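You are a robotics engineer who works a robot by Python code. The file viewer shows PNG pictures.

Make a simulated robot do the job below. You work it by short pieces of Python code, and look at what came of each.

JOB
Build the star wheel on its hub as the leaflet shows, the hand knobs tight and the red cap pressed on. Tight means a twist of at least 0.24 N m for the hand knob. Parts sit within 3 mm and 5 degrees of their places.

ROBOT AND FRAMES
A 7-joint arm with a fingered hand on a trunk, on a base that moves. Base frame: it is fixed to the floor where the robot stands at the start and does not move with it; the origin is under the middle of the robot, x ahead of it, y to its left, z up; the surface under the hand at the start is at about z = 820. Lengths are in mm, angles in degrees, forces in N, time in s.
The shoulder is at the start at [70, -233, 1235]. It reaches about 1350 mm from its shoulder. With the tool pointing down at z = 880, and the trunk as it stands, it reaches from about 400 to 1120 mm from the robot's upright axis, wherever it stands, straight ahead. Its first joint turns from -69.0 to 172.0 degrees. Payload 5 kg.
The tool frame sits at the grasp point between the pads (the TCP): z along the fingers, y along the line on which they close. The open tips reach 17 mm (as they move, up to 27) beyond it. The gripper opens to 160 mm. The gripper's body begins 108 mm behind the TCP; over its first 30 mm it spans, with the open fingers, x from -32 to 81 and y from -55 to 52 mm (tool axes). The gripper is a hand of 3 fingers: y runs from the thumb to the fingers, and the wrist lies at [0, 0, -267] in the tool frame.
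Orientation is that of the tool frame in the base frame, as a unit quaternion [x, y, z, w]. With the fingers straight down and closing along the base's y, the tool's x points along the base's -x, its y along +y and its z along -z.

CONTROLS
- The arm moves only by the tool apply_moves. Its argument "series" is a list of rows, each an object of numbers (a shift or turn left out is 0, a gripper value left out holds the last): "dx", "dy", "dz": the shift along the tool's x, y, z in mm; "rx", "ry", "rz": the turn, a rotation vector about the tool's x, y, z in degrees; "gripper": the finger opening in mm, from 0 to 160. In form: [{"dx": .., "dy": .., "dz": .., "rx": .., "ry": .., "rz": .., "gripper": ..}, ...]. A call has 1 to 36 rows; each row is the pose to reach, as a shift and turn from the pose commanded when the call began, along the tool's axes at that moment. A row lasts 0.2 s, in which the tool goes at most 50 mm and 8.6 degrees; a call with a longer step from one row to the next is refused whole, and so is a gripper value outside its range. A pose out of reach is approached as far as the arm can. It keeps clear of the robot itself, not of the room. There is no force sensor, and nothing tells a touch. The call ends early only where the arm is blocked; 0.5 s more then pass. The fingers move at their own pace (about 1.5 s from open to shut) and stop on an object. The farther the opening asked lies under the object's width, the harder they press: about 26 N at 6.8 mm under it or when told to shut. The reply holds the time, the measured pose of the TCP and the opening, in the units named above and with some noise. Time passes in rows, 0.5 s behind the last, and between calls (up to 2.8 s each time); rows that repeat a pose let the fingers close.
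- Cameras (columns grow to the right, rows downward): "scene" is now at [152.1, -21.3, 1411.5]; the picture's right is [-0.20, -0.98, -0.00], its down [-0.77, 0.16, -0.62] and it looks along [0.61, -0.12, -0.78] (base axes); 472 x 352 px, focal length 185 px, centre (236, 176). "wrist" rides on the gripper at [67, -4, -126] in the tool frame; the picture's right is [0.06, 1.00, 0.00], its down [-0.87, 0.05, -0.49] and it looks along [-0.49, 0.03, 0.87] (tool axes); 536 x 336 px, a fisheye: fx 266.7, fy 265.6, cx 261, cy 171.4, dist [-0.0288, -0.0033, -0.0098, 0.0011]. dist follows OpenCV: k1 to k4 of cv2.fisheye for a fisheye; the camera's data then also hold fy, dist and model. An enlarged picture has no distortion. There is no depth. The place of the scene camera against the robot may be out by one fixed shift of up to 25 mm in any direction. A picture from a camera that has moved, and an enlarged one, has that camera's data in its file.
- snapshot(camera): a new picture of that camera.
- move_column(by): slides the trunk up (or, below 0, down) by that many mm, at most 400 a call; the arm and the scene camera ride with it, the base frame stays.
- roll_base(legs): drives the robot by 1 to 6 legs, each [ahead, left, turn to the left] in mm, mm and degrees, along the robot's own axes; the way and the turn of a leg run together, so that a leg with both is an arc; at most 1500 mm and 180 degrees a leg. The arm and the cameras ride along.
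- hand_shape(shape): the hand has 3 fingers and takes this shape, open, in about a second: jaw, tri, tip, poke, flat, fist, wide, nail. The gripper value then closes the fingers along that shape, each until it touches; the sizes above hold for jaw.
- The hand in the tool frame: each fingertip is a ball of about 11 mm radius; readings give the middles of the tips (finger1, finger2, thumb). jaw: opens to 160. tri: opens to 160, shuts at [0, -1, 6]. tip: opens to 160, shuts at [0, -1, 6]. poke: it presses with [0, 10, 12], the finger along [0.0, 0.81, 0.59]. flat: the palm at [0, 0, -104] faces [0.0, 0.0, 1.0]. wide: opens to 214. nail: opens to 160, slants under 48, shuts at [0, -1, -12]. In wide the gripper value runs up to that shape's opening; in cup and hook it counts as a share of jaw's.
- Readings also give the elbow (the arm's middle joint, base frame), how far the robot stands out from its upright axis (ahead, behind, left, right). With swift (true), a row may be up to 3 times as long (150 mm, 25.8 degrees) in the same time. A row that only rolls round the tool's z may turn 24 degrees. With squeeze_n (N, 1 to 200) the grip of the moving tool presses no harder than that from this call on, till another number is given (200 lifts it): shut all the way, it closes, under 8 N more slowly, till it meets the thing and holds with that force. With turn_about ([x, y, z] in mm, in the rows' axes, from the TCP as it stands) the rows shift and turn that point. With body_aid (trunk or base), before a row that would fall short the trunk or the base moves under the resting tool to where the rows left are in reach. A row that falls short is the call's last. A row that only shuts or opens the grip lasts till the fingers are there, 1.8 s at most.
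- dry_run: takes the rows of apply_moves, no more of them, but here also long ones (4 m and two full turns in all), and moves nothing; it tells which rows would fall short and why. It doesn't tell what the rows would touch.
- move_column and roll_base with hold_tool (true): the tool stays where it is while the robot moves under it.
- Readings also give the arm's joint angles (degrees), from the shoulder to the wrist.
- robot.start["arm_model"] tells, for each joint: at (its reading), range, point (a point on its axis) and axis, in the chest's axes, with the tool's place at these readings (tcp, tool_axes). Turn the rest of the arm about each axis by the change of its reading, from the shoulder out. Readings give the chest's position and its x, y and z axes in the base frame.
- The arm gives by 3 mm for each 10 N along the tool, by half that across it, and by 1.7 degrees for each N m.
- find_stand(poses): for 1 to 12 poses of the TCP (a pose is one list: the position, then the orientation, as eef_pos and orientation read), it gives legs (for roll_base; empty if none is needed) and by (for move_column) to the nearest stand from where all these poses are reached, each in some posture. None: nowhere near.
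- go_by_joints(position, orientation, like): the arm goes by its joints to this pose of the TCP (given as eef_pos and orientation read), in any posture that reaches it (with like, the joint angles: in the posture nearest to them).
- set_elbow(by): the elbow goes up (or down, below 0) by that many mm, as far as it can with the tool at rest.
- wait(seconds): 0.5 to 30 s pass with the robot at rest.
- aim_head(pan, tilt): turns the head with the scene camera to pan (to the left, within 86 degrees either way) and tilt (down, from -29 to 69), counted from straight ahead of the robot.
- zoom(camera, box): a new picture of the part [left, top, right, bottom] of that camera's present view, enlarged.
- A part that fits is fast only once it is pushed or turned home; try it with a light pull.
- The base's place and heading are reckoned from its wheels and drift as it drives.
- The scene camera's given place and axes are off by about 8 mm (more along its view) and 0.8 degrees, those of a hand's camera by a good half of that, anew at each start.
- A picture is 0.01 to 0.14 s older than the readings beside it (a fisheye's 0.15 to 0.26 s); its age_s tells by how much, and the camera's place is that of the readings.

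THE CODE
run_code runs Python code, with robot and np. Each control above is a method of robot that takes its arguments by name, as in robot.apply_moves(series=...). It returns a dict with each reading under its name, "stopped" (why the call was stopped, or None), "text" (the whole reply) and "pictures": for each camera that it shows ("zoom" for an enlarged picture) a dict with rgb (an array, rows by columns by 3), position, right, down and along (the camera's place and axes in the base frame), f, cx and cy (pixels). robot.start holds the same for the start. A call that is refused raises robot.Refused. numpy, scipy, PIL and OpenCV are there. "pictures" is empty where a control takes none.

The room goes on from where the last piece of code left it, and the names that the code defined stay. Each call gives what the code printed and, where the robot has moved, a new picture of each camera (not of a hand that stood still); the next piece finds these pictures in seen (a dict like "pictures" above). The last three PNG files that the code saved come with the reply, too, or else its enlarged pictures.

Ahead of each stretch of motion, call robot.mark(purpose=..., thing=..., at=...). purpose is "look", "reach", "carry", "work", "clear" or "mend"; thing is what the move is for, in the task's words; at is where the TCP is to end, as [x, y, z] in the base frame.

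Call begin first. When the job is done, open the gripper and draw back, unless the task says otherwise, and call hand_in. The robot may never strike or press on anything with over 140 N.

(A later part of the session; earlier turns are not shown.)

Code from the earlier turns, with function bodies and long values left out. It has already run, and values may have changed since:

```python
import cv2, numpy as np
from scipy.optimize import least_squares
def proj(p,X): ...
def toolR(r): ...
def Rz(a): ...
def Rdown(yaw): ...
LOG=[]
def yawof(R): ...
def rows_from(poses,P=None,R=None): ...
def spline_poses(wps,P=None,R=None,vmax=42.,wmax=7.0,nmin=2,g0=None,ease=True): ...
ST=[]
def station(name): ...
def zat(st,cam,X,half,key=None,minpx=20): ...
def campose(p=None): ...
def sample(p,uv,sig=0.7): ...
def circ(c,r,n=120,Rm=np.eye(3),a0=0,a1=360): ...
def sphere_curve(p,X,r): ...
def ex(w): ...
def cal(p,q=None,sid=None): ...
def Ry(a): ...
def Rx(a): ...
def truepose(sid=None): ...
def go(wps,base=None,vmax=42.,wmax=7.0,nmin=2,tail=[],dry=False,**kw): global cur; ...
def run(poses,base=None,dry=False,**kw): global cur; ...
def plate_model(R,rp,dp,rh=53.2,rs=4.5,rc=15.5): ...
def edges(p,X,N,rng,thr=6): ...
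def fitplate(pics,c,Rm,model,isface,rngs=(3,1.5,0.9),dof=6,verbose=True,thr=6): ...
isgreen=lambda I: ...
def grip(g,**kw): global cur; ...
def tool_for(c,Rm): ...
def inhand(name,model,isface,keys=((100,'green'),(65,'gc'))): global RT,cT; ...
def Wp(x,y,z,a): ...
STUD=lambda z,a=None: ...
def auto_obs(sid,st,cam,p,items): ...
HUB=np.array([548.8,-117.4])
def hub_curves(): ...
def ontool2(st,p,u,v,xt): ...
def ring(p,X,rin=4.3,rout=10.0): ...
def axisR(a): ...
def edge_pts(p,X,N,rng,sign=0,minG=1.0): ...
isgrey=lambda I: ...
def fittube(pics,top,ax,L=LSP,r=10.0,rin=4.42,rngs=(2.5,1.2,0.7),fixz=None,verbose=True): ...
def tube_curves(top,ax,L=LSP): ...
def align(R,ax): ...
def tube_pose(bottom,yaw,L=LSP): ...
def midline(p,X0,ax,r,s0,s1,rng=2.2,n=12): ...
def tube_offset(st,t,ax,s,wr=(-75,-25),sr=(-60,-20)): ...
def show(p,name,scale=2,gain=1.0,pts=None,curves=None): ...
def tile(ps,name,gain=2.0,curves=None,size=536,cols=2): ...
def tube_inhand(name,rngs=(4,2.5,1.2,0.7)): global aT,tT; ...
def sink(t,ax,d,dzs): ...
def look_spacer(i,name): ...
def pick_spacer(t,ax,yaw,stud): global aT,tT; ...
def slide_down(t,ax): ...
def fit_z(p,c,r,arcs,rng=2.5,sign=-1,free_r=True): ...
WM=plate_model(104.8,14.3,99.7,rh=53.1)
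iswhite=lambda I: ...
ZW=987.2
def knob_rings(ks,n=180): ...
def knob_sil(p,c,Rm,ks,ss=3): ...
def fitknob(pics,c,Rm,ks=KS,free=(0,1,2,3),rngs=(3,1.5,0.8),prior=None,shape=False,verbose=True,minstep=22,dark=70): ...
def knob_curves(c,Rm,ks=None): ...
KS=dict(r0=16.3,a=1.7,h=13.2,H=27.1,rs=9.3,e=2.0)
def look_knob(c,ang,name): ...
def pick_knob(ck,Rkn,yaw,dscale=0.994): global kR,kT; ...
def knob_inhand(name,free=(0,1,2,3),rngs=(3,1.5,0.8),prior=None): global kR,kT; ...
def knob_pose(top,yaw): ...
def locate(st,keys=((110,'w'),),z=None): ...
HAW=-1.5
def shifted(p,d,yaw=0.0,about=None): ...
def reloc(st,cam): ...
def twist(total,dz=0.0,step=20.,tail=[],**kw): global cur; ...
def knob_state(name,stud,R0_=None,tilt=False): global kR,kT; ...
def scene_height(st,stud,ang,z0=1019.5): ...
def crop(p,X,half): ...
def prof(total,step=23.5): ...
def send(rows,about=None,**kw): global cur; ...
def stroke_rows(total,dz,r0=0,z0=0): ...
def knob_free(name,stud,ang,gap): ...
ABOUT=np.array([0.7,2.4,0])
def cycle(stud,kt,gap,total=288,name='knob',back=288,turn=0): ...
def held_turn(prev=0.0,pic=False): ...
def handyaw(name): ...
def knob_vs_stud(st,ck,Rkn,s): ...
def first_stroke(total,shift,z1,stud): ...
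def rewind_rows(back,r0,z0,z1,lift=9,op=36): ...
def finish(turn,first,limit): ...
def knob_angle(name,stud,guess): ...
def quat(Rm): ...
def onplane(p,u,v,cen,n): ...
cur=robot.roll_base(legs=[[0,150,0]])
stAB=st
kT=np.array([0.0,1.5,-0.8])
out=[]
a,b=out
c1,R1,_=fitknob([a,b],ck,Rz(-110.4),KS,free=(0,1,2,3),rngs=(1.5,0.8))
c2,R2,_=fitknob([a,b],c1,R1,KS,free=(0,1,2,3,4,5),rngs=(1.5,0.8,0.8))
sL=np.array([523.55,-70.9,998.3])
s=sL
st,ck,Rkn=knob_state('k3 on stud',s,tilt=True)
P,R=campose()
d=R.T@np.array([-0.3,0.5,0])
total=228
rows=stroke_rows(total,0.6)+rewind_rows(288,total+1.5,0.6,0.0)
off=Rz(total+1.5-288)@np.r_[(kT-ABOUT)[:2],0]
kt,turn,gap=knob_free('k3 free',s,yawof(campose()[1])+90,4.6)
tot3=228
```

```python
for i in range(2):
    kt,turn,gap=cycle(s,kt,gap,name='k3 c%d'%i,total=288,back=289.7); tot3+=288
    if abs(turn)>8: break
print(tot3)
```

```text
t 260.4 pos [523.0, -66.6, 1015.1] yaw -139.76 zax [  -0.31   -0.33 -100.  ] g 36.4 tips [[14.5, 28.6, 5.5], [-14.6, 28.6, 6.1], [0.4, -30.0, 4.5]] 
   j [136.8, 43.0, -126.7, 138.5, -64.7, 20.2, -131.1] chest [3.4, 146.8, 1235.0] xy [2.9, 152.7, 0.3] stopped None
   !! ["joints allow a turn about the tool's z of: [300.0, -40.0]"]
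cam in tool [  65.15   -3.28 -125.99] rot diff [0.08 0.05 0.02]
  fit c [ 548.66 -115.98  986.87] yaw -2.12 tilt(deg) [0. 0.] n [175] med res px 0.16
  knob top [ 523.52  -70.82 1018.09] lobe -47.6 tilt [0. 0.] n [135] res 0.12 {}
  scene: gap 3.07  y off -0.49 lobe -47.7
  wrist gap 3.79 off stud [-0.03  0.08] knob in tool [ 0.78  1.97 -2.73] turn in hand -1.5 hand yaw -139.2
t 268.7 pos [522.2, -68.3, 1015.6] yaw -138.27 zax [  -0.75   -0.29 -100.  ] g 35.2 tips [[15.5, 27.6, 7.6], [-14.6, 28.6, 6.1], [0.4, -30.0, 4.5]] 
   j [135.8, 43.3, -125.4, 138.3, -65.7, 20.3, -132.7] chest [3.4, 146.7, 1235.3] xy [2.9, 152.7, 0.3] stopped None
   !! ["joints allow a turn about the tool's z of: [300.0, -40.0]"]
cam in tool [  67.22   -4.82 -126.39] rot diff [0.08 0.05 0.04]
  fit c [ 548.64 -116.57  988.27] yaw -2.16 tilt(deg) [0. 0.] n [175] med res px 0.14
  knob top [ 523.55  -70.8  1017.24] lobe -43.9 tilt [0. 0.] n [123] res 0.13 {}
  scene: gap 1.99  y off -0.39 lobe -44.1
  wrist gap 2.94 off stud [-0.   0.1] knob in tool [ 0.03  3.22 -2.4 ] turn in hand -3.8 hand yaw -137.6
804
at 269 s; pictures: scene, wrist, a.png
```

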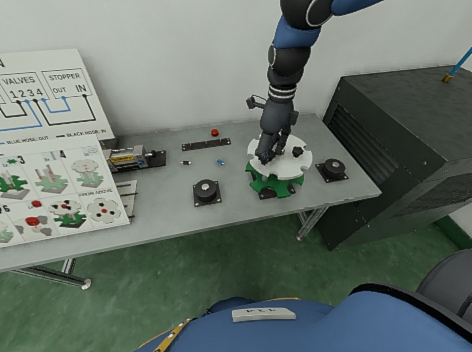

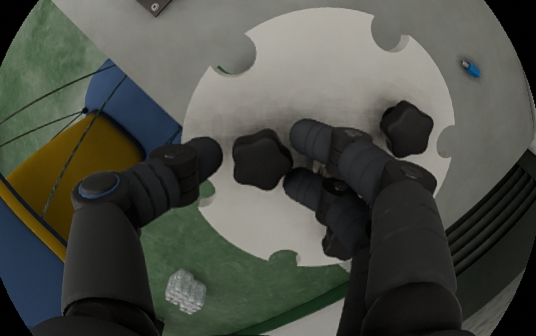

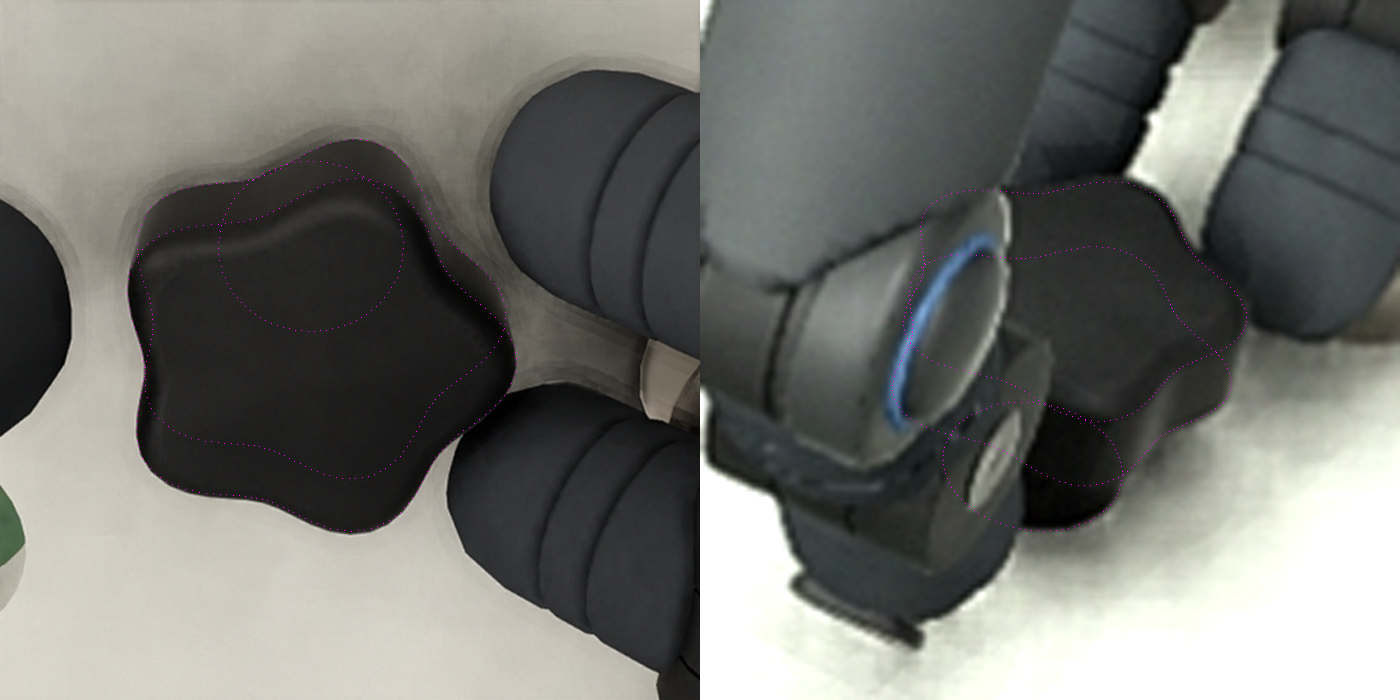

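```python
for i in range(2,4):
    kt,turn,gap=cycle(s,kt,gap+0.6,name='k3 c%d'%i,total=288,back=289.7,turn=turn); tot3+=288
    if abs(turn)>8: break
print(tot3)
```

```text
t 276.9 pos [521.8, -68.7, 1016.1] yaw -132.72 zax [  -0.63   -0.06 -100.  ] g 35.8 tips [[15.2, 28.3, 6.5], [-14.6, 28.6, 6.1], [0.4, -30.0, 4.5]] 
   j [135.6, 43.5, -125.1, 138.4, -66.1, 20.3, -138.3] chest [3.4, 146.9, 1235.2] xy [2.9, 152.7, 0.3] stopped None
   !! ["joints allow a turn about the tool's z of: [310.0, -30.0]"]
cam in tool [  67.59   -4.82 -125.7 ] rot diff [-0.03 -0.06 -0.02]
  fit c [ 548.38 -115.98  987.26] yaw -2.13 tilt(deg) [0. 0.] n [168] med res px 0.16
  knob top [ 523.49  -70.71 1016.24] lobe -36.3 tilt [0. 0.] n [125] res 0.12 {}
  scene: gap 0.92  y off -0.46 lobe -36.7
  wrist gap 1.94 off stud [-0.06  0.19] knob in tool [ 0.52  2.25 -0.44] turn in hand -5.8 hand yaw -132.1
t 285.4 pos [521.2, -67.8, 1014.7] yaw -124.97 zax [  -0.45   -0.01 -100.  ] g 35.8 tips [[15.2, 28.3, 6.5], [-15.2, 29.3, 6.0], [0.4, -30.0, 4.5]] 
   j [135.4, 43.7, -124.9, 138.5, -66.2, 20.1, -146.0] chest [3.4, 146.9, 1235.5] xy [2.9, 152.7, 0.3] stopped None
   !! ["joints allow a turn about the tool's z of: [310.0, -20.0]"]
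cam in tool [  68.09   -2.44 -126.77] rot diff [ 0.22 -0.18 -0.01]
  fit c [ 549.28 -114.53  987.19] yaw -1.50 tilt(deg) [0. 0.] n [157] med res px 0.21
  knob top [ 523.81  -70.7  1015.33] lobe -34.5 tilt [0. 0.] n [125] res 0.12 {}
  scene: gap -0.24  y off -0.38 lobe -34.5
  wrist gap 1.03 off stud [0.26 0.2 ] knob in tool [1.04 1.46 0.32] turn in hand -0.4 hand yaw -125.0
1380
at 285 s; pictures: scene, wrist, a.png
```

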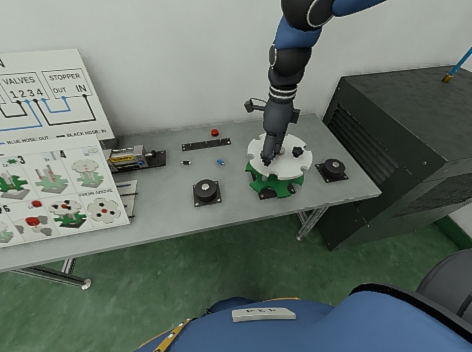

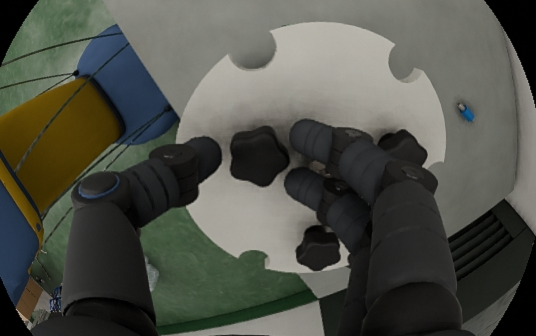

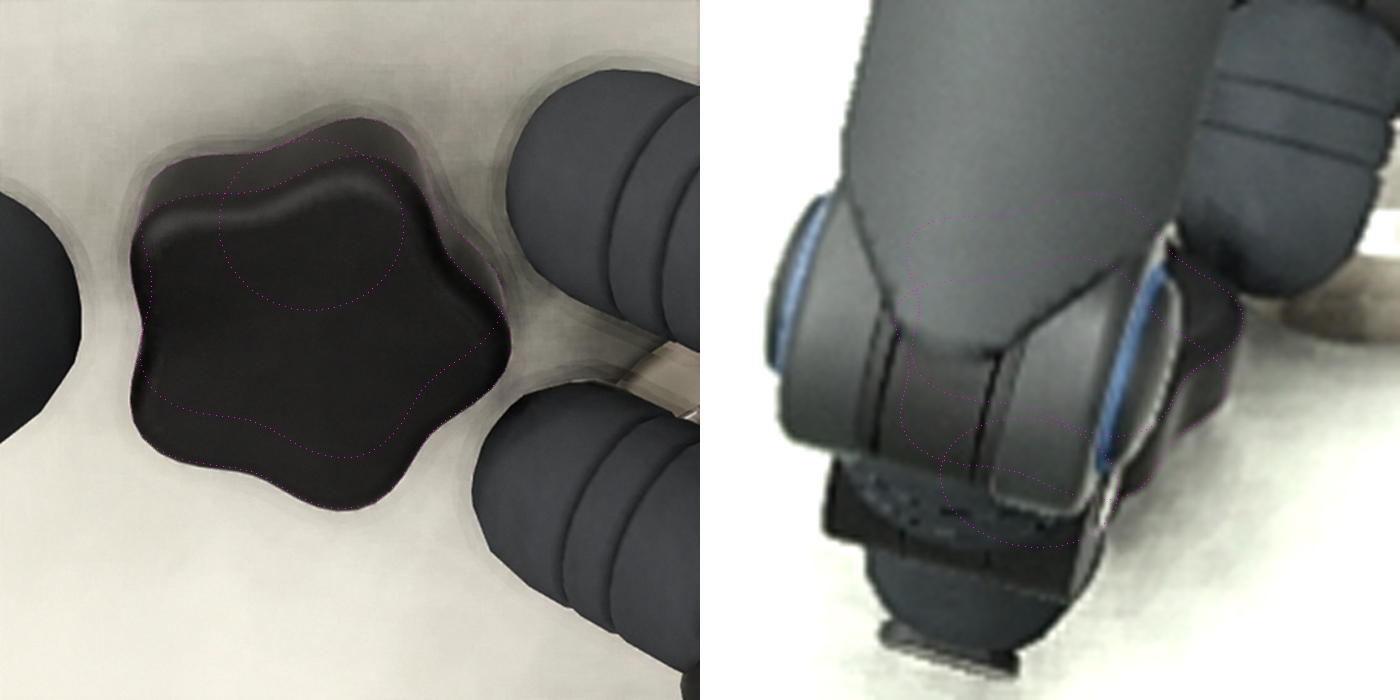

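```python
rows=[dict(rz=0,dz=0.5),dict(rz=0,dz=0.5,gripper=0)]+stroke_rows(222,0.75,z0=0.5)
send(rows,about=ABOUT,squeeze_n=200)
t=held_turn(turn-4); y0=handyaw('k3 fin0'); print('lobe',(y0+90-t+36)%72-36)
```

```text
t 289.1 pos [524.2, -71.9, 1014.2] yaw 13.33 zax [  -0.35   -0.44 -100.  ] g 23.0 tips [[14.8, 18.9, 4.8], [-14.1, 20.1, 4.3], [-0.2, -21.1, 4.3]] 
   j [133.4, 44.7, -122.7, 138.1, -68.5, 19.7, 74.9] chest [3.9, 146.1, 1234.2] xy [2.8, 152.7, 0.3] stopped None
   !! ["joints allow a turn about the tool's z of: [90.0, -240.0]"]
  held: in tool [ 1.08  2.54 -1.45] turn in hand -7.4 score 15.4 hand yaw 13.31
cam in tool [  65.93   -5.3  -124.69] rot diff [ 0.04 -0.06  0.01]
  fit c [ 547.35 -117.81  986.52] yaw -5.07 tilt(deg) [0. 0.] n [174] med res px 0.19
  true hand: pos [ 524.4   -74.02 1013.65] yaw 16.89 j7 74.9
lobe -29.676074186418873
at 289 s; pictures: scene, wrist, a.png
```

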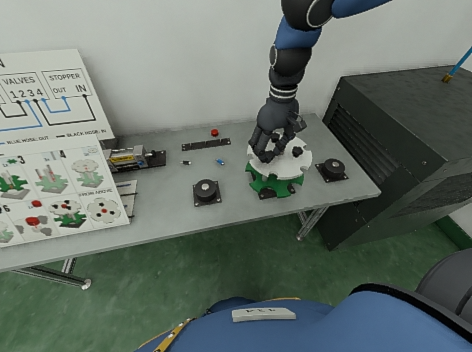

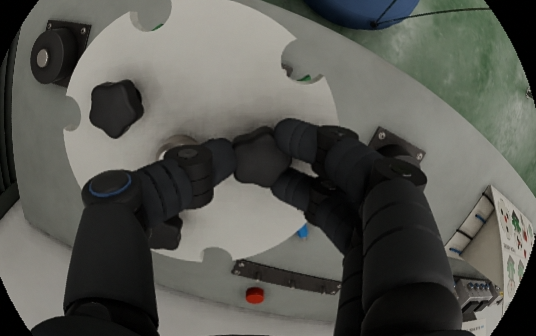

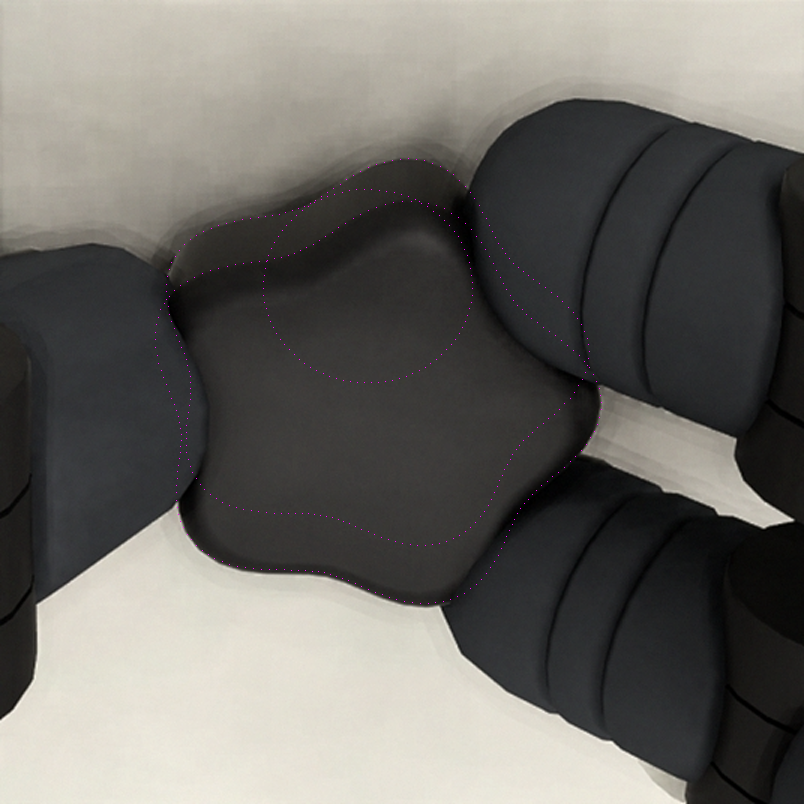

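```python
st=station('check')
ps=cal(zat(st,'scene',[*HUB,ZW],100,'plate'))
c,Rm,_=fitplate([ps],[*HUB,ZW],Rz(-3),WM,iswhite,rngs=(5,3,1.5,0.9),dof=3)
pw=cal(zat(st,'wrist',[*HUB,ZW],110,'plate'))
cw,Rmw,_=fitplate([pw],[*HUB,ZW],Rz(-3),WM,iswhite,rngs=(5,3,1.5,0.9),dof=4)
old=[x for x in ST if x['name']=='k3 c3'][-1]; po=cal(old['Z'][('scene','plate')]); co,Rmo,_=fitplate([po],[*HUB,ZW],Rz(-3),WM,iswhite,rngs=(5,3,1.5,0.9),dof=3)
old2=[x for x in ST if x['name']=='k3 on stud'][-1]; po2=cal(old2['Z'][('scene','plate')]); co2,Rmo2,_=fitplate([po2],[*HUB,ZW],Rz(-3),WM,iswhite,rngs=(5,3,1.5,0.9),dof=3)
tile([po,ps,pw,po2],'a.png',gain=1.2,curves=[[co+WM[0]@Rmo.T],[c+WM[0]@Rm.T],[cw+WM[0]@Rmw.T],[co2+WM[0]@Rmo2.T]],size=800)
```

```text
cam in tool [  65.93   -5.3  -124.69] rot diff [ 0.04 -0.06  0.01]
  fit c [ 549.44 -115.2   987.2 ] yaw -1.97 tilt(deg) [0. 0.] n [175] med res px 0.25
  fit c [ 547.34 -117.84  986.51] yaw -5.09 tilt(deg) [0. 0.] n [175] med res px 0.19
  fit c [ 549.16 -115.13  987.2 ] yaw -2.02 tilt(deg) [0. 0.] n [216] med res px 0.23
  fit c [ 549.24 -115.1   987.2 ] yaw -2.01 tilt(deg) [0. 0.] n [200] med res px 0.21
at 289 s; pictures: a.png
```

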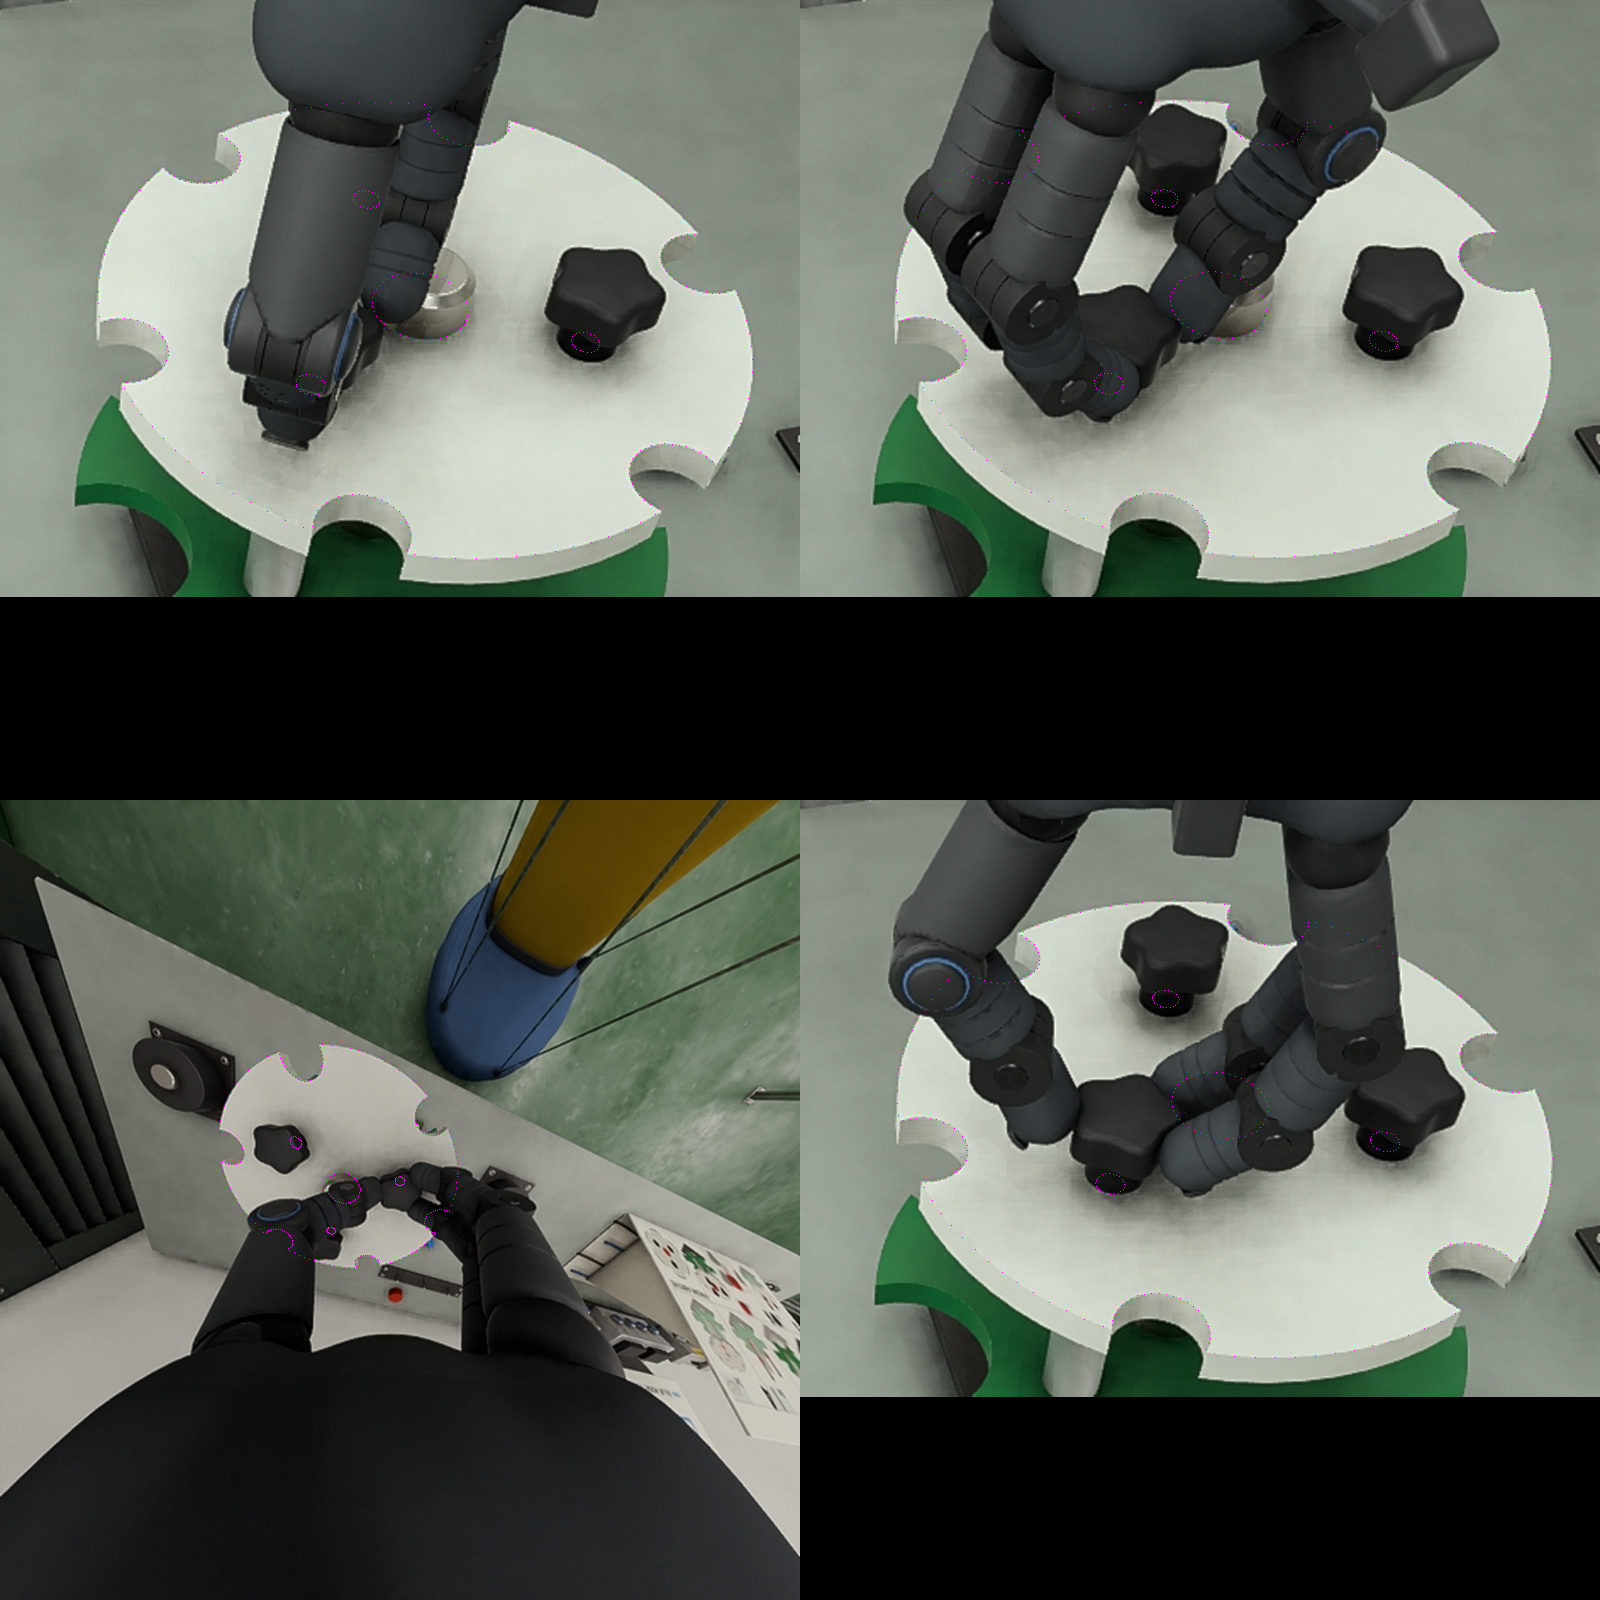

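```python
done=0
for i in range(3):
    send([dict(rz=10,dz=0),dict(rz=20,dz=0),dict(rz=20,dz=0)],about=ABOUT); done+=20
    t0=t; t=held_turn(t); y=handyaw('k3 fin'); print('done',done,'slip',t0-t,'lobe',y+90-t,'commanded yaw',235.03-222-done)
    if t0-t>9: break
```

```text
t 289.9 pos [524.4, -73.0, 1013.7] yaw -6.31 zax [  -0.42   -0.38 -100.  ] g 23.0 tips [[14.6, 18.5, 4.7], [-14.1, 20.1, 4.3], [-0.2, -21.1, 4.3]] 
   j [133.1, 44.9, -122.3, 138.1, -68.8, 19.9, 94.6] chest [3.4, 146.5, 1233.7] xy [2.9, 152.7, 0.3] stopped None
   !! ["joints allow a turn about the tool's z of: [70.0, -260.0]"]
  held: in tool [ 0.77  2.54 -1.28] turn in hand -10.6 score 19.2 hand yaw -6.27
cam in tool [  67.44   -2.71 -126.34] rot diff [ 0.12  0.03 -0.04]
  fit c [ 548.05 -116.31  987.32] yaw -3.72 tilt(deg) [0. 0.] n [159] med res px 0.15
  true hand: pos [ 523.05  -73.93 1013.87] yaw -4.05 j7 94.6
done 20 slip 3.187052848613014 lobe 96.57331926163073 commanded yaw -6.969999999999999
t 290.9 pos [522.4, -71.7, 1013.5] yaw -26.60 zax [  -0.38   -0.73 -100.  ] g 22.4 tips [[14.9, 16.6, 5.6], [-14.8, 20.9, 5.1], [-0.2, -21.1, 4.3]] 
   j [133.0, 44.9, -121.8, 138.3, -69.1, 20.0, 115.3] chest [4.1, 147.1, 1234.1] xy [2.8, 152.7, 0.3] stopped None
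   !! ["joints allow a turn about the tool's z of: [50.0, -280.0]"]
  held: in tool [-0.32  2.55 -1.08] turn in hand -17.1 score 21.2 hand yaw -26.65
cam in tool [  68.26   -4.12 -125.76] rot diff [0.05 0.12 0.05]
  fit c [ 547.96 -115.85  987.14] yaw -2.53 tilt(deg) [0. 0.] n [158] med res px 0.36
  true hand: pos [ 520.96  -73.33 1013.19] yaw -25.62 j7 115.3
done 40 slip 6.451658325717162 lobe 81.46061297945808 commanded yaw -26.97
t 291.7 pos [519.0, -70.4, 1012.5] yaw -45.90 zax [  -0.97   -0.24 -100.  ] g 22.3 tips [[14.9, 13.9, 3.9], [-15.0, 22.6, 6.0], [-0.2, -21.1, 4.3]] 
   j [132.4, 45.1, -121.5, 138.4, -69.1, 19.9, 134.7] chest [1.9, 148.6, 1235.4] xy [2.8, 152.8, 0.3] stopped None
   !! ["joints allow a turn about the tool's z of: [30.0, -300.0]"]
  held: in tool [-3.05  3.28 -1.24] turn in hand -36.1 score 19.2 hand yaw -46.08
cam in tool [  68.48   -4.29 -127.33] rot diff [0.04 0.   0.18]
  fit c [ 547.63 -116.35  987.3 ] yaw -2.07 tilt(deg) [0. 0.] n [143] med res px 0.22
  true hand: pos [ 518.27  -71.1  1013.73] yaw -45.50 j7 134.7
done 60 slip 19.057392100780227 lobe 80.629404208826 commanded yaw -46.97
at 292 s; pictures: scene, wrist, a.png
```

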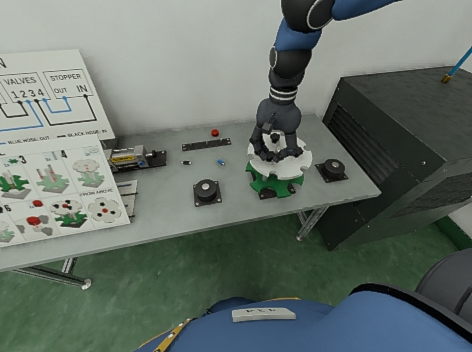

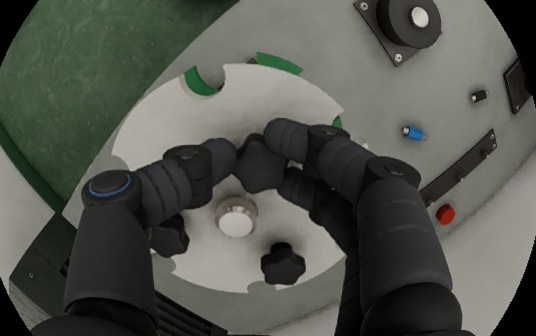

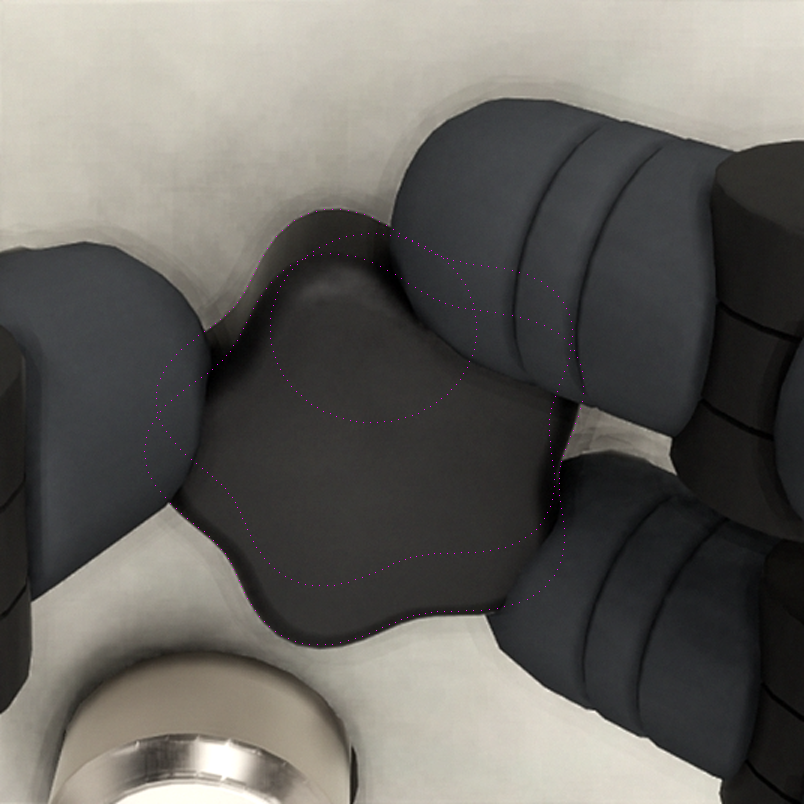

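```python
robot.mark(purpose='clear',thing='third hand knob',at=[520,-70,1055])
yb=[yawof(toolR(cur)),yawof(campose()[1]),y]
grip(40)
ya=[yawof(toolR(cur)),yawof(campose()[1]),handyaw('k3 released')]
print('before',yb,'after',ya,'spring-back',np.array(yb)-np.array(ya))
kt,turn,gap=knob_free('k3 done',s,80.6,0.2)
for r in LOG[-62:]:
    print(r['clock'],r['eef_pos'],'yaw %.2f'%yawof(toolR(r)),'g',r['gripper_width'],'j7',r['joint angles'][6])
```

```text
t 293.2 pos [523.5, -71.4, 1013.7] yaw -47.18 zax [  -0.16   -0.37 -100.  ] g 42.2 tips [[15.1, 31.1, 5.1], [-15.0, 31.6, 5.1], [-0.2, -31.8, 5.1]] 
   j [132.5, 45.2, -121.4, 138.4, -69.3, 19.5, 135.7] chest [4.9, 146.9, 1235.8] xy [2.9, 152.6, 0.3] stopped None
cam in tool [  68.24   -3.7  -126.2 ] rot diff [ 0.09  0.15 -0.01]
  fit c [ 548.3  -114.81  986.73] yaw -1.97 tilt(deg) [0. 0.] n [148] med res px 0.22
  true hand: pos [ 522.66  -72.97 1014.19] yaw -46.70 j7 135.7
before [np.float64(-45.89948147020433), np.float64(-46.07570384234273), np.float64(-45.50434426223719)] after [np.float64(-47.180148604863874), np.float64(-47.170348850027004), np.float64(-46.70323403013729)] spring-back [1.28 1.09 1.2 ]
cam in tool [  68.24   -3.7  -126.2 ] rot diff [ 0.09  0.15 -0.01]
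  fit c [ 548.32 -114.83  986.72] yaw -1.97 tilt(deg) [0. 0.] n [154] med res px 0.22
  knob top [ 522.67  -70.99 1014.81] lobe 81.5 tilt [0. 0.] n [140] res 0.10 {}
  scene: gap -0.21  y off -0.55 lobe 81.6
  wrist gap 0.51 off stud [-0.88 -0.09] knob in tool [ 1.4   1.37 -0.62] turn in hand 33.8 hand yaw -46.7
82.8 [561.3, 152.9, 915.1] yaw -27.88 g 160.0 j7 138.4
85.0 [559.1, 150.6, 882.9] yaw -27.88 g 197.7 j7 138.3
86.4 [559.0, 149.6, 863.3] yaw -27.18 g 207.1 j7 137.7
87.4 [560.0, 150.5, 865.1] yaw -27.18 g 185.4 j7 137.7
88.8 [559.6, 149.8, 889.3] yaw -27.18 g 185.9 j7 137.9
92.6 [547.4, -108.4, 1011.6] yaw -1.38 g 186.0 j7 99.7
94.6 [548.4, -108.9, 991.1] yaw -0.92 g 184.4 j7 99.2
95.8 [548.7, -109.8, 979.8] yaw -1.03 g 184.9 j7 99.3
98.0 [548.3, -108.3, 1039.8] yaw -0.92 g 203.2 j7 98.6
102.3 [763.0, -114.7, 883.8] yaw 84.00 g 51.6 j7 -8.0
105.1 [762.7, -118.6, 847.4] yaw 84.49 g 25.6 j7 -8.9
109.2 [600.9, -117.6, 1029.9] yaw -160.19 g 24.9 j7 -108.0
110.6 [601.6, -117.5, 1021.0] yaw -160.19 g 25.0 j7 -107.9
111.4 [600.4, -117.3, 1018.5] yaw -160.08 g 25.1 j7 -107.7
113.8 [602.4, -121.5, 1017.2] yaw 20.15 g 24.6 j7 70.1
119.3 [600.4, -116.0, 1017.2] yaw -145.92 g 42.4 j7 -121.7
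128.2 [600.7, -117.5, 1015.4] yaw -146.03 g 42.4 j7 -121.8
136.9 [600.7, -117.6, 1015.9] yaw -145.92 g 40.6 j7 -121.9
145.8 [600.2, -119.0, 1013.8] yaw -146.03 g 43.6 j7 -121.9
154.8 [600.2, -119.7, 1013.9] yaw -142.91 g 43.6 j7 -124.9
157.2 [602.2, -118.1, 1013.6] yaw -202.96 g 26.0 j7 -65.3
158.2 [605.0, -119.3, 1012.9] yaw -244.58 g 26.0 j7 -24.5
159.2 [603.9, -120.3, 1013.0] yaw 73.90 g 26.0 j7 16.6
160.2 [603.5, -122.0, 1013.0] yaw 47.90 g 26.0 j7 42.5
161.2 [600.9, -122.8, 1011.8] yaw 21.68 g 25.9 j7 68.4
162.2 [597.5, -123.0, 1012.7] yaw -4.13 g 25.8 j7 94.4
163.6 [603.4, -122.1, 1012.5] yaw -5.16 g 39.5 j7 95.2
166.4 [842.7, -112.2, 879.9] yaw 54.10 g 51.1 j7 14.5
169.4 [843.3, -110.7, 847.2] yaw 54.26 g 25.3 j7 14.7
173.5 [520.5, -159.9, 1028.1] yaw -199.81 g 23.5 j7 -63.7
175.1 [523.5, -160.0, 1018.1] yaw -199.92 g 23.3 j7 -63.8
181.2 [517.2, -159.7, 1017.9] yaw -141.10 g 41.8 j7 -122.2
189.8 [519.5, -161.9, 1015.7] yaw -139.65 g 35.1 j7 -123.8
198.0 [518.8, -161.3, 1015.8] yaw -138.27 g 35.7 j7 -125.4
206.6 [519.4, -162.4, 1014.7] yaw -136.42 g 34.7 j7 -127.1
214.9 [518.4, -161.7, 1012.5] yaw -134.46 g 36.0 j7 -129.0
218.2 [522.2, -164.4, 1012.2] yaw 35.75 g 24.4 j7 59.9
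219.0 [522.1, -166.3, 1011.9] yaw 15.99 g 24.4 j7 79.7
219.8 [519.3, -164.5, 1012.5] yaw -3.90 g 24.4 j7 99.5
220.6 [516.8, -164.3, 1012.6] yaw -24.12 g 23.7 j7 120.0
221.9 [519.9, -164.2, 1012.2] yaw -24.71 g 40.4 j7 120.5
224.3 [522.9, -164.2, 1013.1] yaw 15.17 g 25.2 j7 80.1
225.3 [520.7, -165.8, 1014.4] yaw 4.24 g 25.1 j7 91.4
226.2 [519.7, -166.0, 1014.3] yaw -7.57 g 24.9 j7 103.3
227.0 [518.2, -164.7, 1014.7] yaw -19.58 g 23.9 j7 115.6
228.2 [519.6, -165.5, 1014.2] yaw -20.62 g 41.1 j7 116.3
230.4 [609.6, -109.7, 1071.8] yaw 22.01 g 53.0 j7 68.2
231.9 [611.6, 38.8, 1070.7] yaw 21.90 g 53.0 j7 68.2
235.1 [905.6, 352.0, 881.4] yaw 22.49 g 53.0 j7 48.9
238.2 [903.2, 349.8, 848.9] yaw 22.01 g 26.2 j7 49.9
244.2 [524.4, -69.0, 1031.1] yaw -200.04 g 25.0 j7 -71.4
245.8 [526.5, -69.7, 1019.3] yaw -200.04 g 24.4 j7 -71.5
251.9 [524.3, -68.8, 1018.3] yaw -141.46 g 36.4 j7 -129.4
260.4 [523.0, -66.6, 1015.1] yaw -139.76 g 36.4 j7 -131.1
268.7 [522.2, -68.3, 1015.6] yaw -138.27 g 35.2 j7 -132.7
276.9 [521.8, -68.7, 1016.1] yaw -132.72 g 35.8 j7 -138.3
285.4 [521.2, -67.8, 1014.7] yaw -124.97 g 35.8 j7 -146.0
289.1 [524.2, -71.9, 1014.2] yaw 13.33 g 23.0 j7 74.9
289.9 [524.4, -73.0, 1013.7] yaw -6.31 g 23.0 j7 94.6
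290.9 [522.4, -71.7, 1013.5] yaw -26.60 g 22.4 j7 115.3
291.7 [519.0, -70.4, 1012.5] yaw -45.90 g 22.3 j7 134.7
293.2 [523.5, -71.4, 1013.7] yaw -47.18 g 42.2 j7 135.7
at 293 s; pictures: scene, wrist, a.png
```

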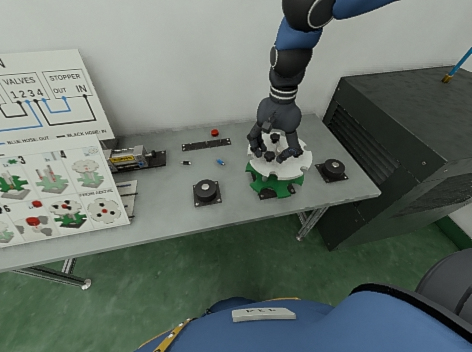

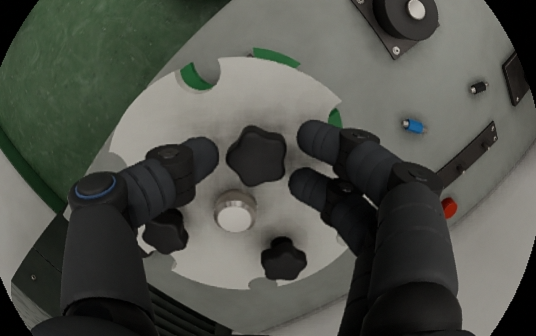

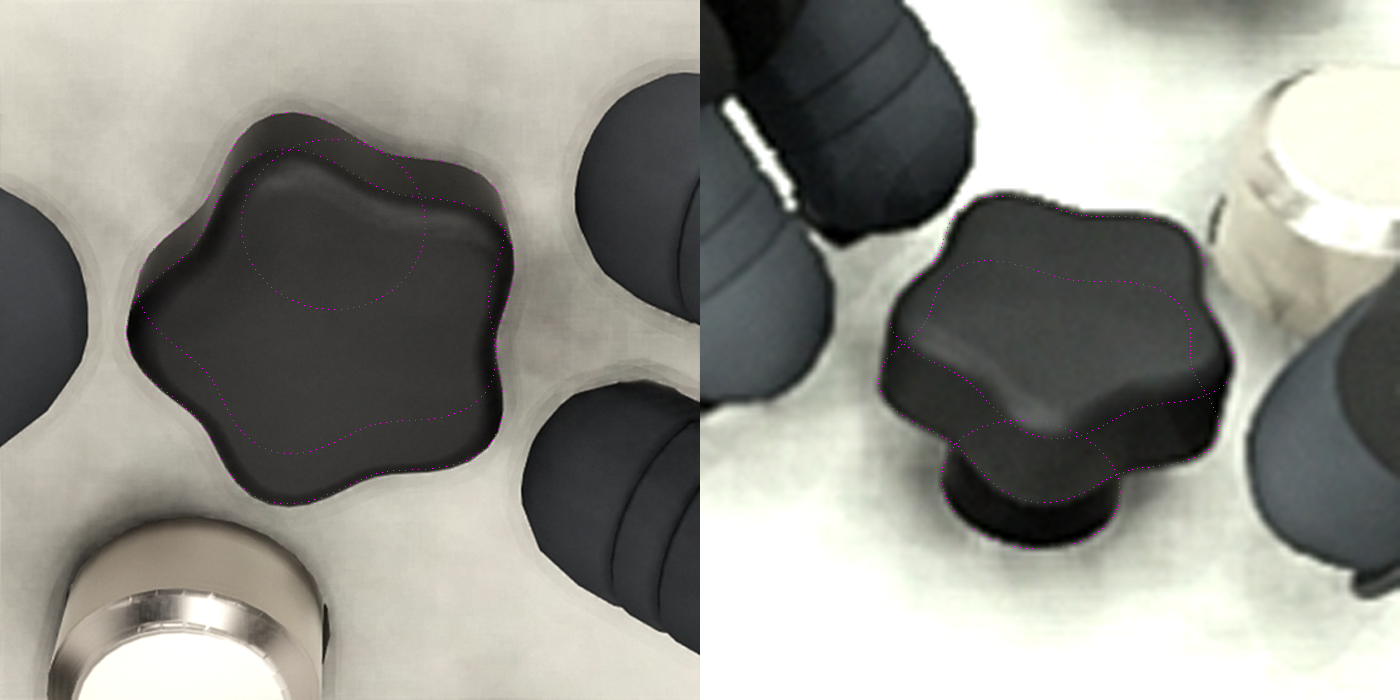

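```python
def cap_rings(cs,n=180):
    r,h,e=cs['r'],cs['h'],cs['e']; a=np.radians(np.arange(n)*360/n); E=np.stack([np.cos(a),np.sin(a),0*a],1)
    prof_=[(r-e+e*np.sin(t_),-e+e*np.cos(t_)) for t_ in np.radians([0,22,45,68,90])]+[(r,-h)]
    return [E*rr+[0,0,zz] for rr,zz in prof_]
def cap_curves(c,Rm,cs): rg=cap_rings(cs,120); return [c+rg[i]@Rm.T for i in (0,4,5)]
def redness(I): return I[...,0]/(I.sum(-1)+15)
def fitcap(pics,c,Rm,cs,free=(0,1,2),shape=(),rngs=(3,1.5,0.8),verbose=True,bright=45):
    c=np.array(c,float); cs=dict(cs)
    for rng in rngs:
        D=[]
        for p in pics:
            A=np.vstack(cap_rings(cs)); uv=proj(p,c+A@Rm.T); an=np.radians(np.arange(0,360,3)); N=np.stack([np.cos(an),np.sin(an)],1)
            hull=cv2.convexHull(uv.astype(np.float32))[:,0].astype(float); ce=hull.mean(0)
            # points evenly along the hull
            seg=np.roll(hull,-1,0)-hull; L=np.linalg.norm(seg,axis=1); cum=np.r_[0,np.cumsum(L)]; S=np.linspace(0,cum[-1],120,endpoint=False); k=np.searchsorted(cum,S,side='right')-1
            q=hull[k]+seg[k]*((S-cum[k])/L[k])[:,None]; N=np.stack([seg[k,1],-seg[k,0]],1)/L[k][:,None]; N*=np.sign(((q-ce)*N).sum(1))[:,None]
            mm=np.linalg.norm(c-p['position'])/p['f']; t=np.linspace(-1,1,41)*max(rng/mm,3.5)
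            I=sample(p,q[:,None,:]+N[:,None,:]*t[None,:,None]); g=I[...,1]; G=np.gradient(g,axis=1); i=G[:,2:-2].argmax(1)+2; ar=np.arange(len(q))
            w=np.maximum(G-0.6*G[ar,i][:,None],0)*(abs(np.arange(41)-i[:,None])<7); tt=(w*t).sum(1)/np.maximum(w.sum(1),1e-9)
            ok=(redness(I[:,:3].mean(1))>0.5)&(redness(I[:,-3:].mean(1))<0.42)&(g[:,-3:].mean(1)>bright)&(i>2)&(i<38)
            D.append((p,N[ok],(q+N*tt[:,None])[ok],mm))
        def upd(x):
            y=np.zeros(5); y[list(free)]=x[:len(free)]; k2=dict(cs)
            for k_,v in zip(shape,x[len(free):]): k2[k_]+=v
            return c+y[:3],ex([y[3],y[4],0])@Rm,k2
        def f(x):
            c2,R2,k2=upd(x); A=c2+np.vstack(cap_rings(k2))@R2.T; out=[]
            for p,N,E,mm in D:
                if len(N): out.append(((proj(p,A)@N.T).max(0)-(E*N).sum(1))*mm/max(mm,0.2))
            return np.concatenate(out+[x*0.05])
        s_=least_squares(f,np.zeros(len(free)+len(shape)),loss='cauchy',f_scale=0.5*max(1,rng),diff_step=None); c,Rm,cs=upd(s_.x)
    if verbose: print('  cap top',c,'tilt',np.degrees(Rm[:2,2]),'n',[len(d[1]) for d in D],'res %.2f'%np.median(abs(s_.fun)),{k:round(float(v),2) for k,v in cs.items()})
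    return c,Rm,cs
CS=dict(r=17.5,h=19.,e=2.); I3=np.eye(3)
stc=station('cap look'); cap0=np.array([897.,52.3,842.])
b=cal(zat(stc,'scene',cap0-[0,0,8],30,'cap',minpx=29)); a=cal(stAB['Z'][('wrist','cap')])
cc,_,cs1=fitcap([a,b],cap0,I3,CS,shape=('r','h','e'),rngs=(4,2.5,1.5,0.8))
lf=robot.zoom(camera='scene',box=[10,192,135,245])['pictures']['zoom']; show(lf,'b.png',scale=3)
tile([a,crop(b,cc-[0,0,8],60)],'a.png',gain=1.6,curves=[cap_curves(cc,I3,cs1)]*2,size=750)
```

```text
cam in tool [  68.24   -3.7  -126.2 ] rot diff [ 0.09  0.15 -0.01]
  cap top [898.54  51.21 839.11] tilt [0. 0.] n [98, 53] res 0.21 {'r': 18.35, 'h': 20.38, 'e': 2.0}
at 293 s; pictures: b.png, a.png
```

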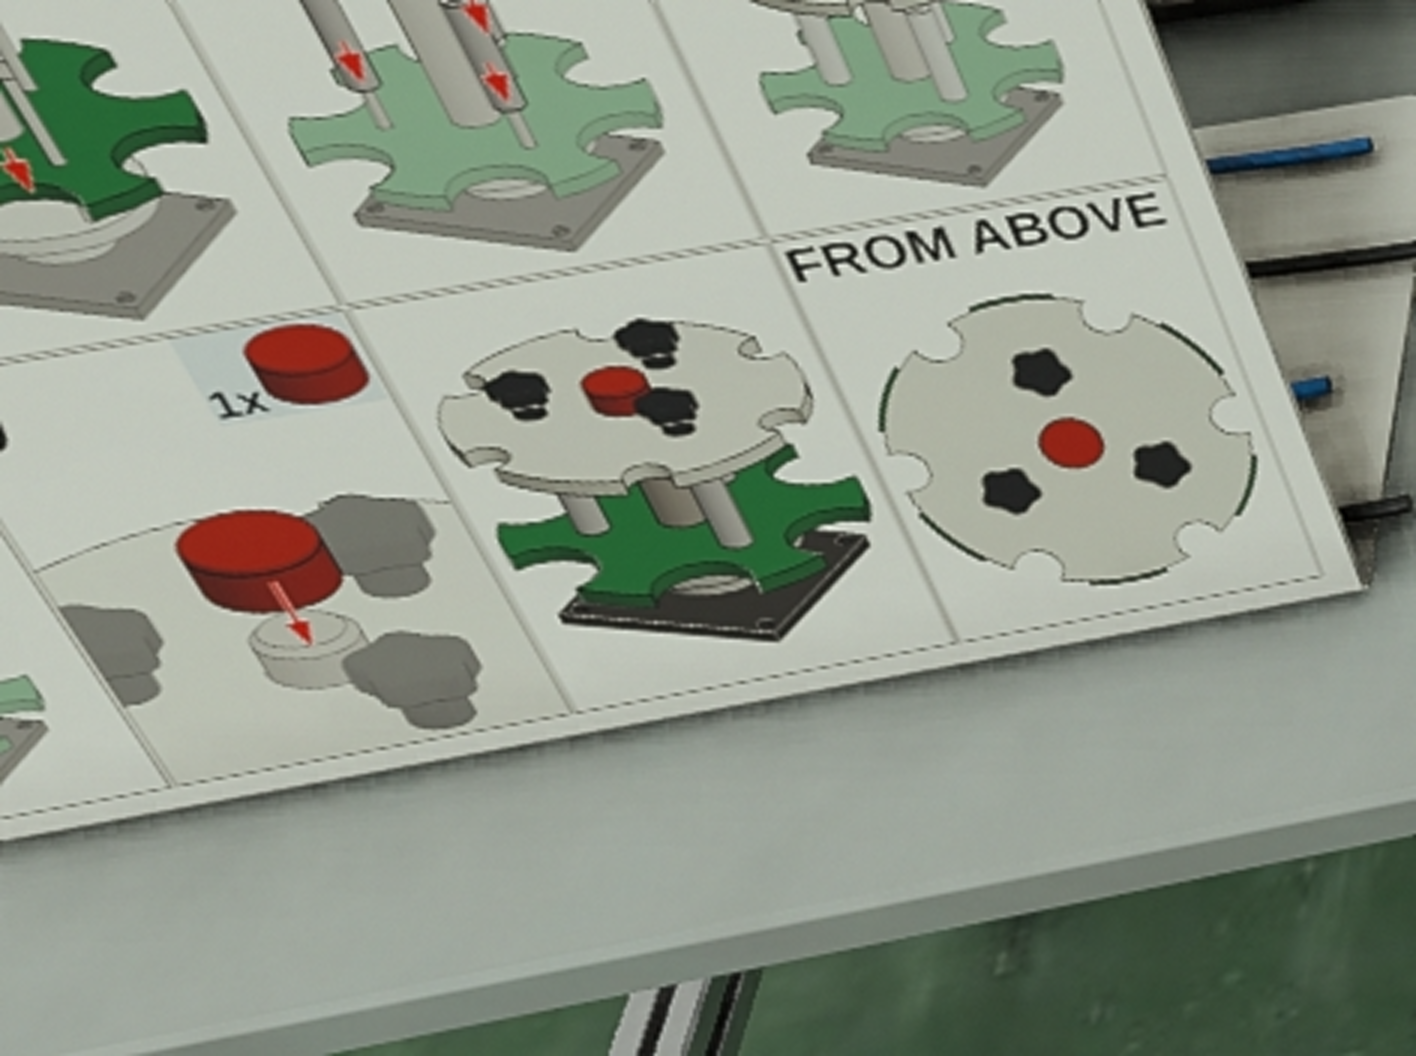

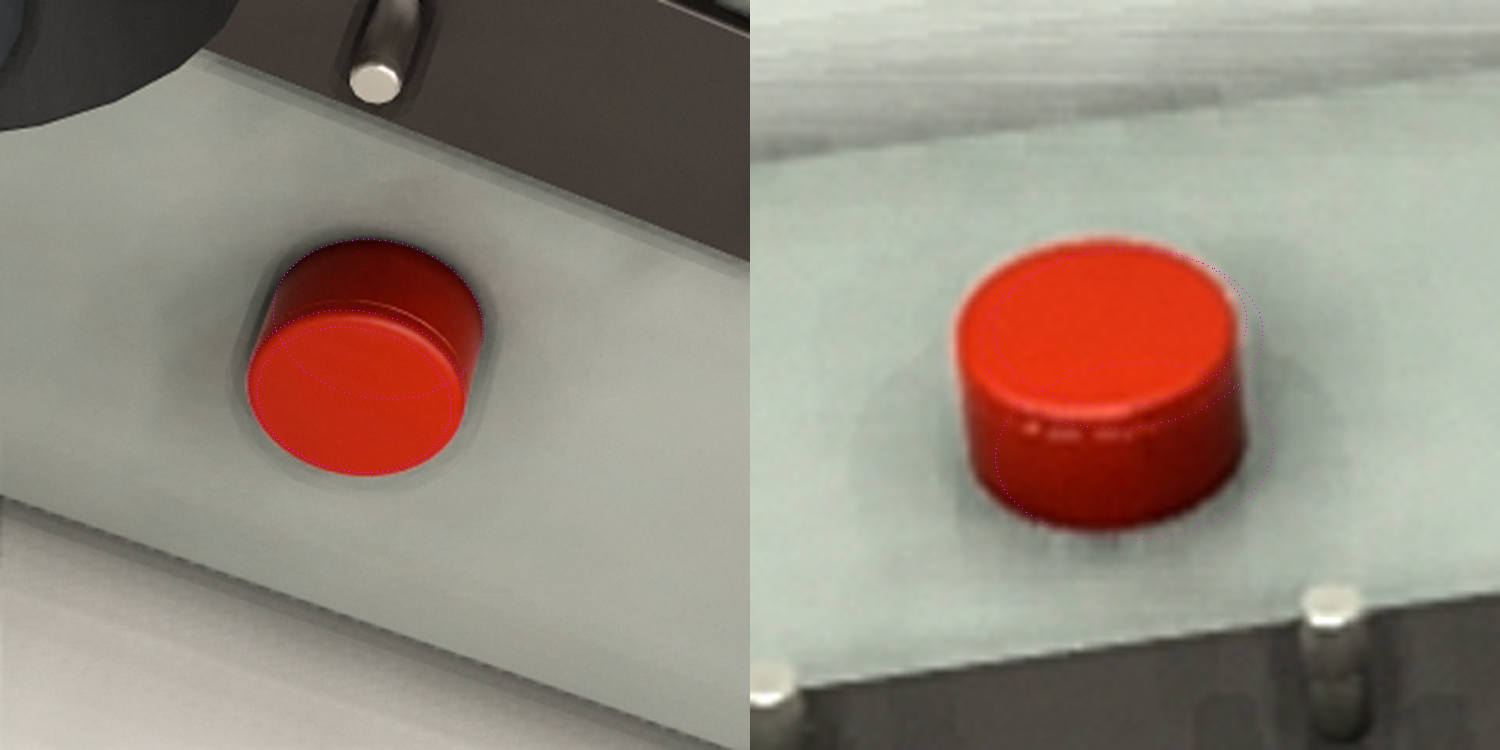

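```python
CS=dict(r=18.2,h=20.,e=1.5)
cap0=np.array([897.0,53.5,842.3]); P,R=campose(); Rk=Rdown(10)
wps=[(P+[0,0,36],R,None),(P+[45,15,56],Rdown(-37),56),(np.array([730,5,1050.]),Rdown(-10),56),(np.array([880,48,940.]),Rk,56),(cap0+[0,0,32]-2.8*Rk[:,1],Rk,56)]
poses=spline_poses(wps,P,R); poses+=[poses[-1]]
print(len(poses),robot.dry_run(series=rows_from(poses,P,R))['text'])
robot.mark(purpose='reach',thing='red cap',at=[897,51,842])
run(poses,(P,R))
st=station('cap hover'); a=cal(zat(st,'wrist',cap0-[0,0,6],35,'cap')); b=cal(zat(st,'scene',cap0-[0,0,8],30,'cap',minpx=29))
cc,_,_=fitcap([a],cap0,I3,CS,rngs=(4,2.5,1.5,0.8),bright=30)
cc2,_,cs2=fitcap([a],cc,I3,CS,free=(0,1),shape=('r','h'),rngs=(1.5,0.8),bright=30)
tile([a,crop(b,cc-[0,0,8],110)],'a.png',gain=1.8,curves=[cap_curves(cc,I3,CS)]*2,size=750)
```

```text
16 every row is in reach
fingertips at the last pose, as now bent (base frame): [[878.0, 77.0, 869.0], [908.0, 82.0, 869.0], [904.0, 18.0, 870.0]]
t 296.7 pos [899.2, 50.4, 875.8] yaw 9.98 zax [  -0.4    -0.03 -100.  ] g 57.0 tips [[15.0, 39.2, 6.1], [-15.1, 38.5, 5.9], [-0.1, -40.2, 5.0]] 
   j [109.4, 17.3, -125.5, 80.8, -63.6, 22.6, 53.0] chest [7.1, 148.3, 1233.1] xy [2.9, 152.7, 0.3] stopped None
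   !! ["joints allow a turn about the tool's z of: [120.0, -230.0]"]
   campose [899.48  49.75 876.07] yaw 9.95 err to goal [ 2.   -0.99  1.77] [-0.07  0.1  -0.05]
cam in tool [  67.1    -4.48 -126.14] rot diff [ 0.07 -0.12  0.04]
  cap top [895.94  54.51 842.33] tilt [0. 0.] n [59] res 0.07 {'r': 18.2, 'h': 20.0, 'e': 1.5}
  cap top [895.94  54.51 842.33] tilt [0. 0.] n [59] res 0.06 {'r': 18.2, 'h': 19.32, 'e': 1.5}
at 297 s; pictures: scene, wrist, a.png
```

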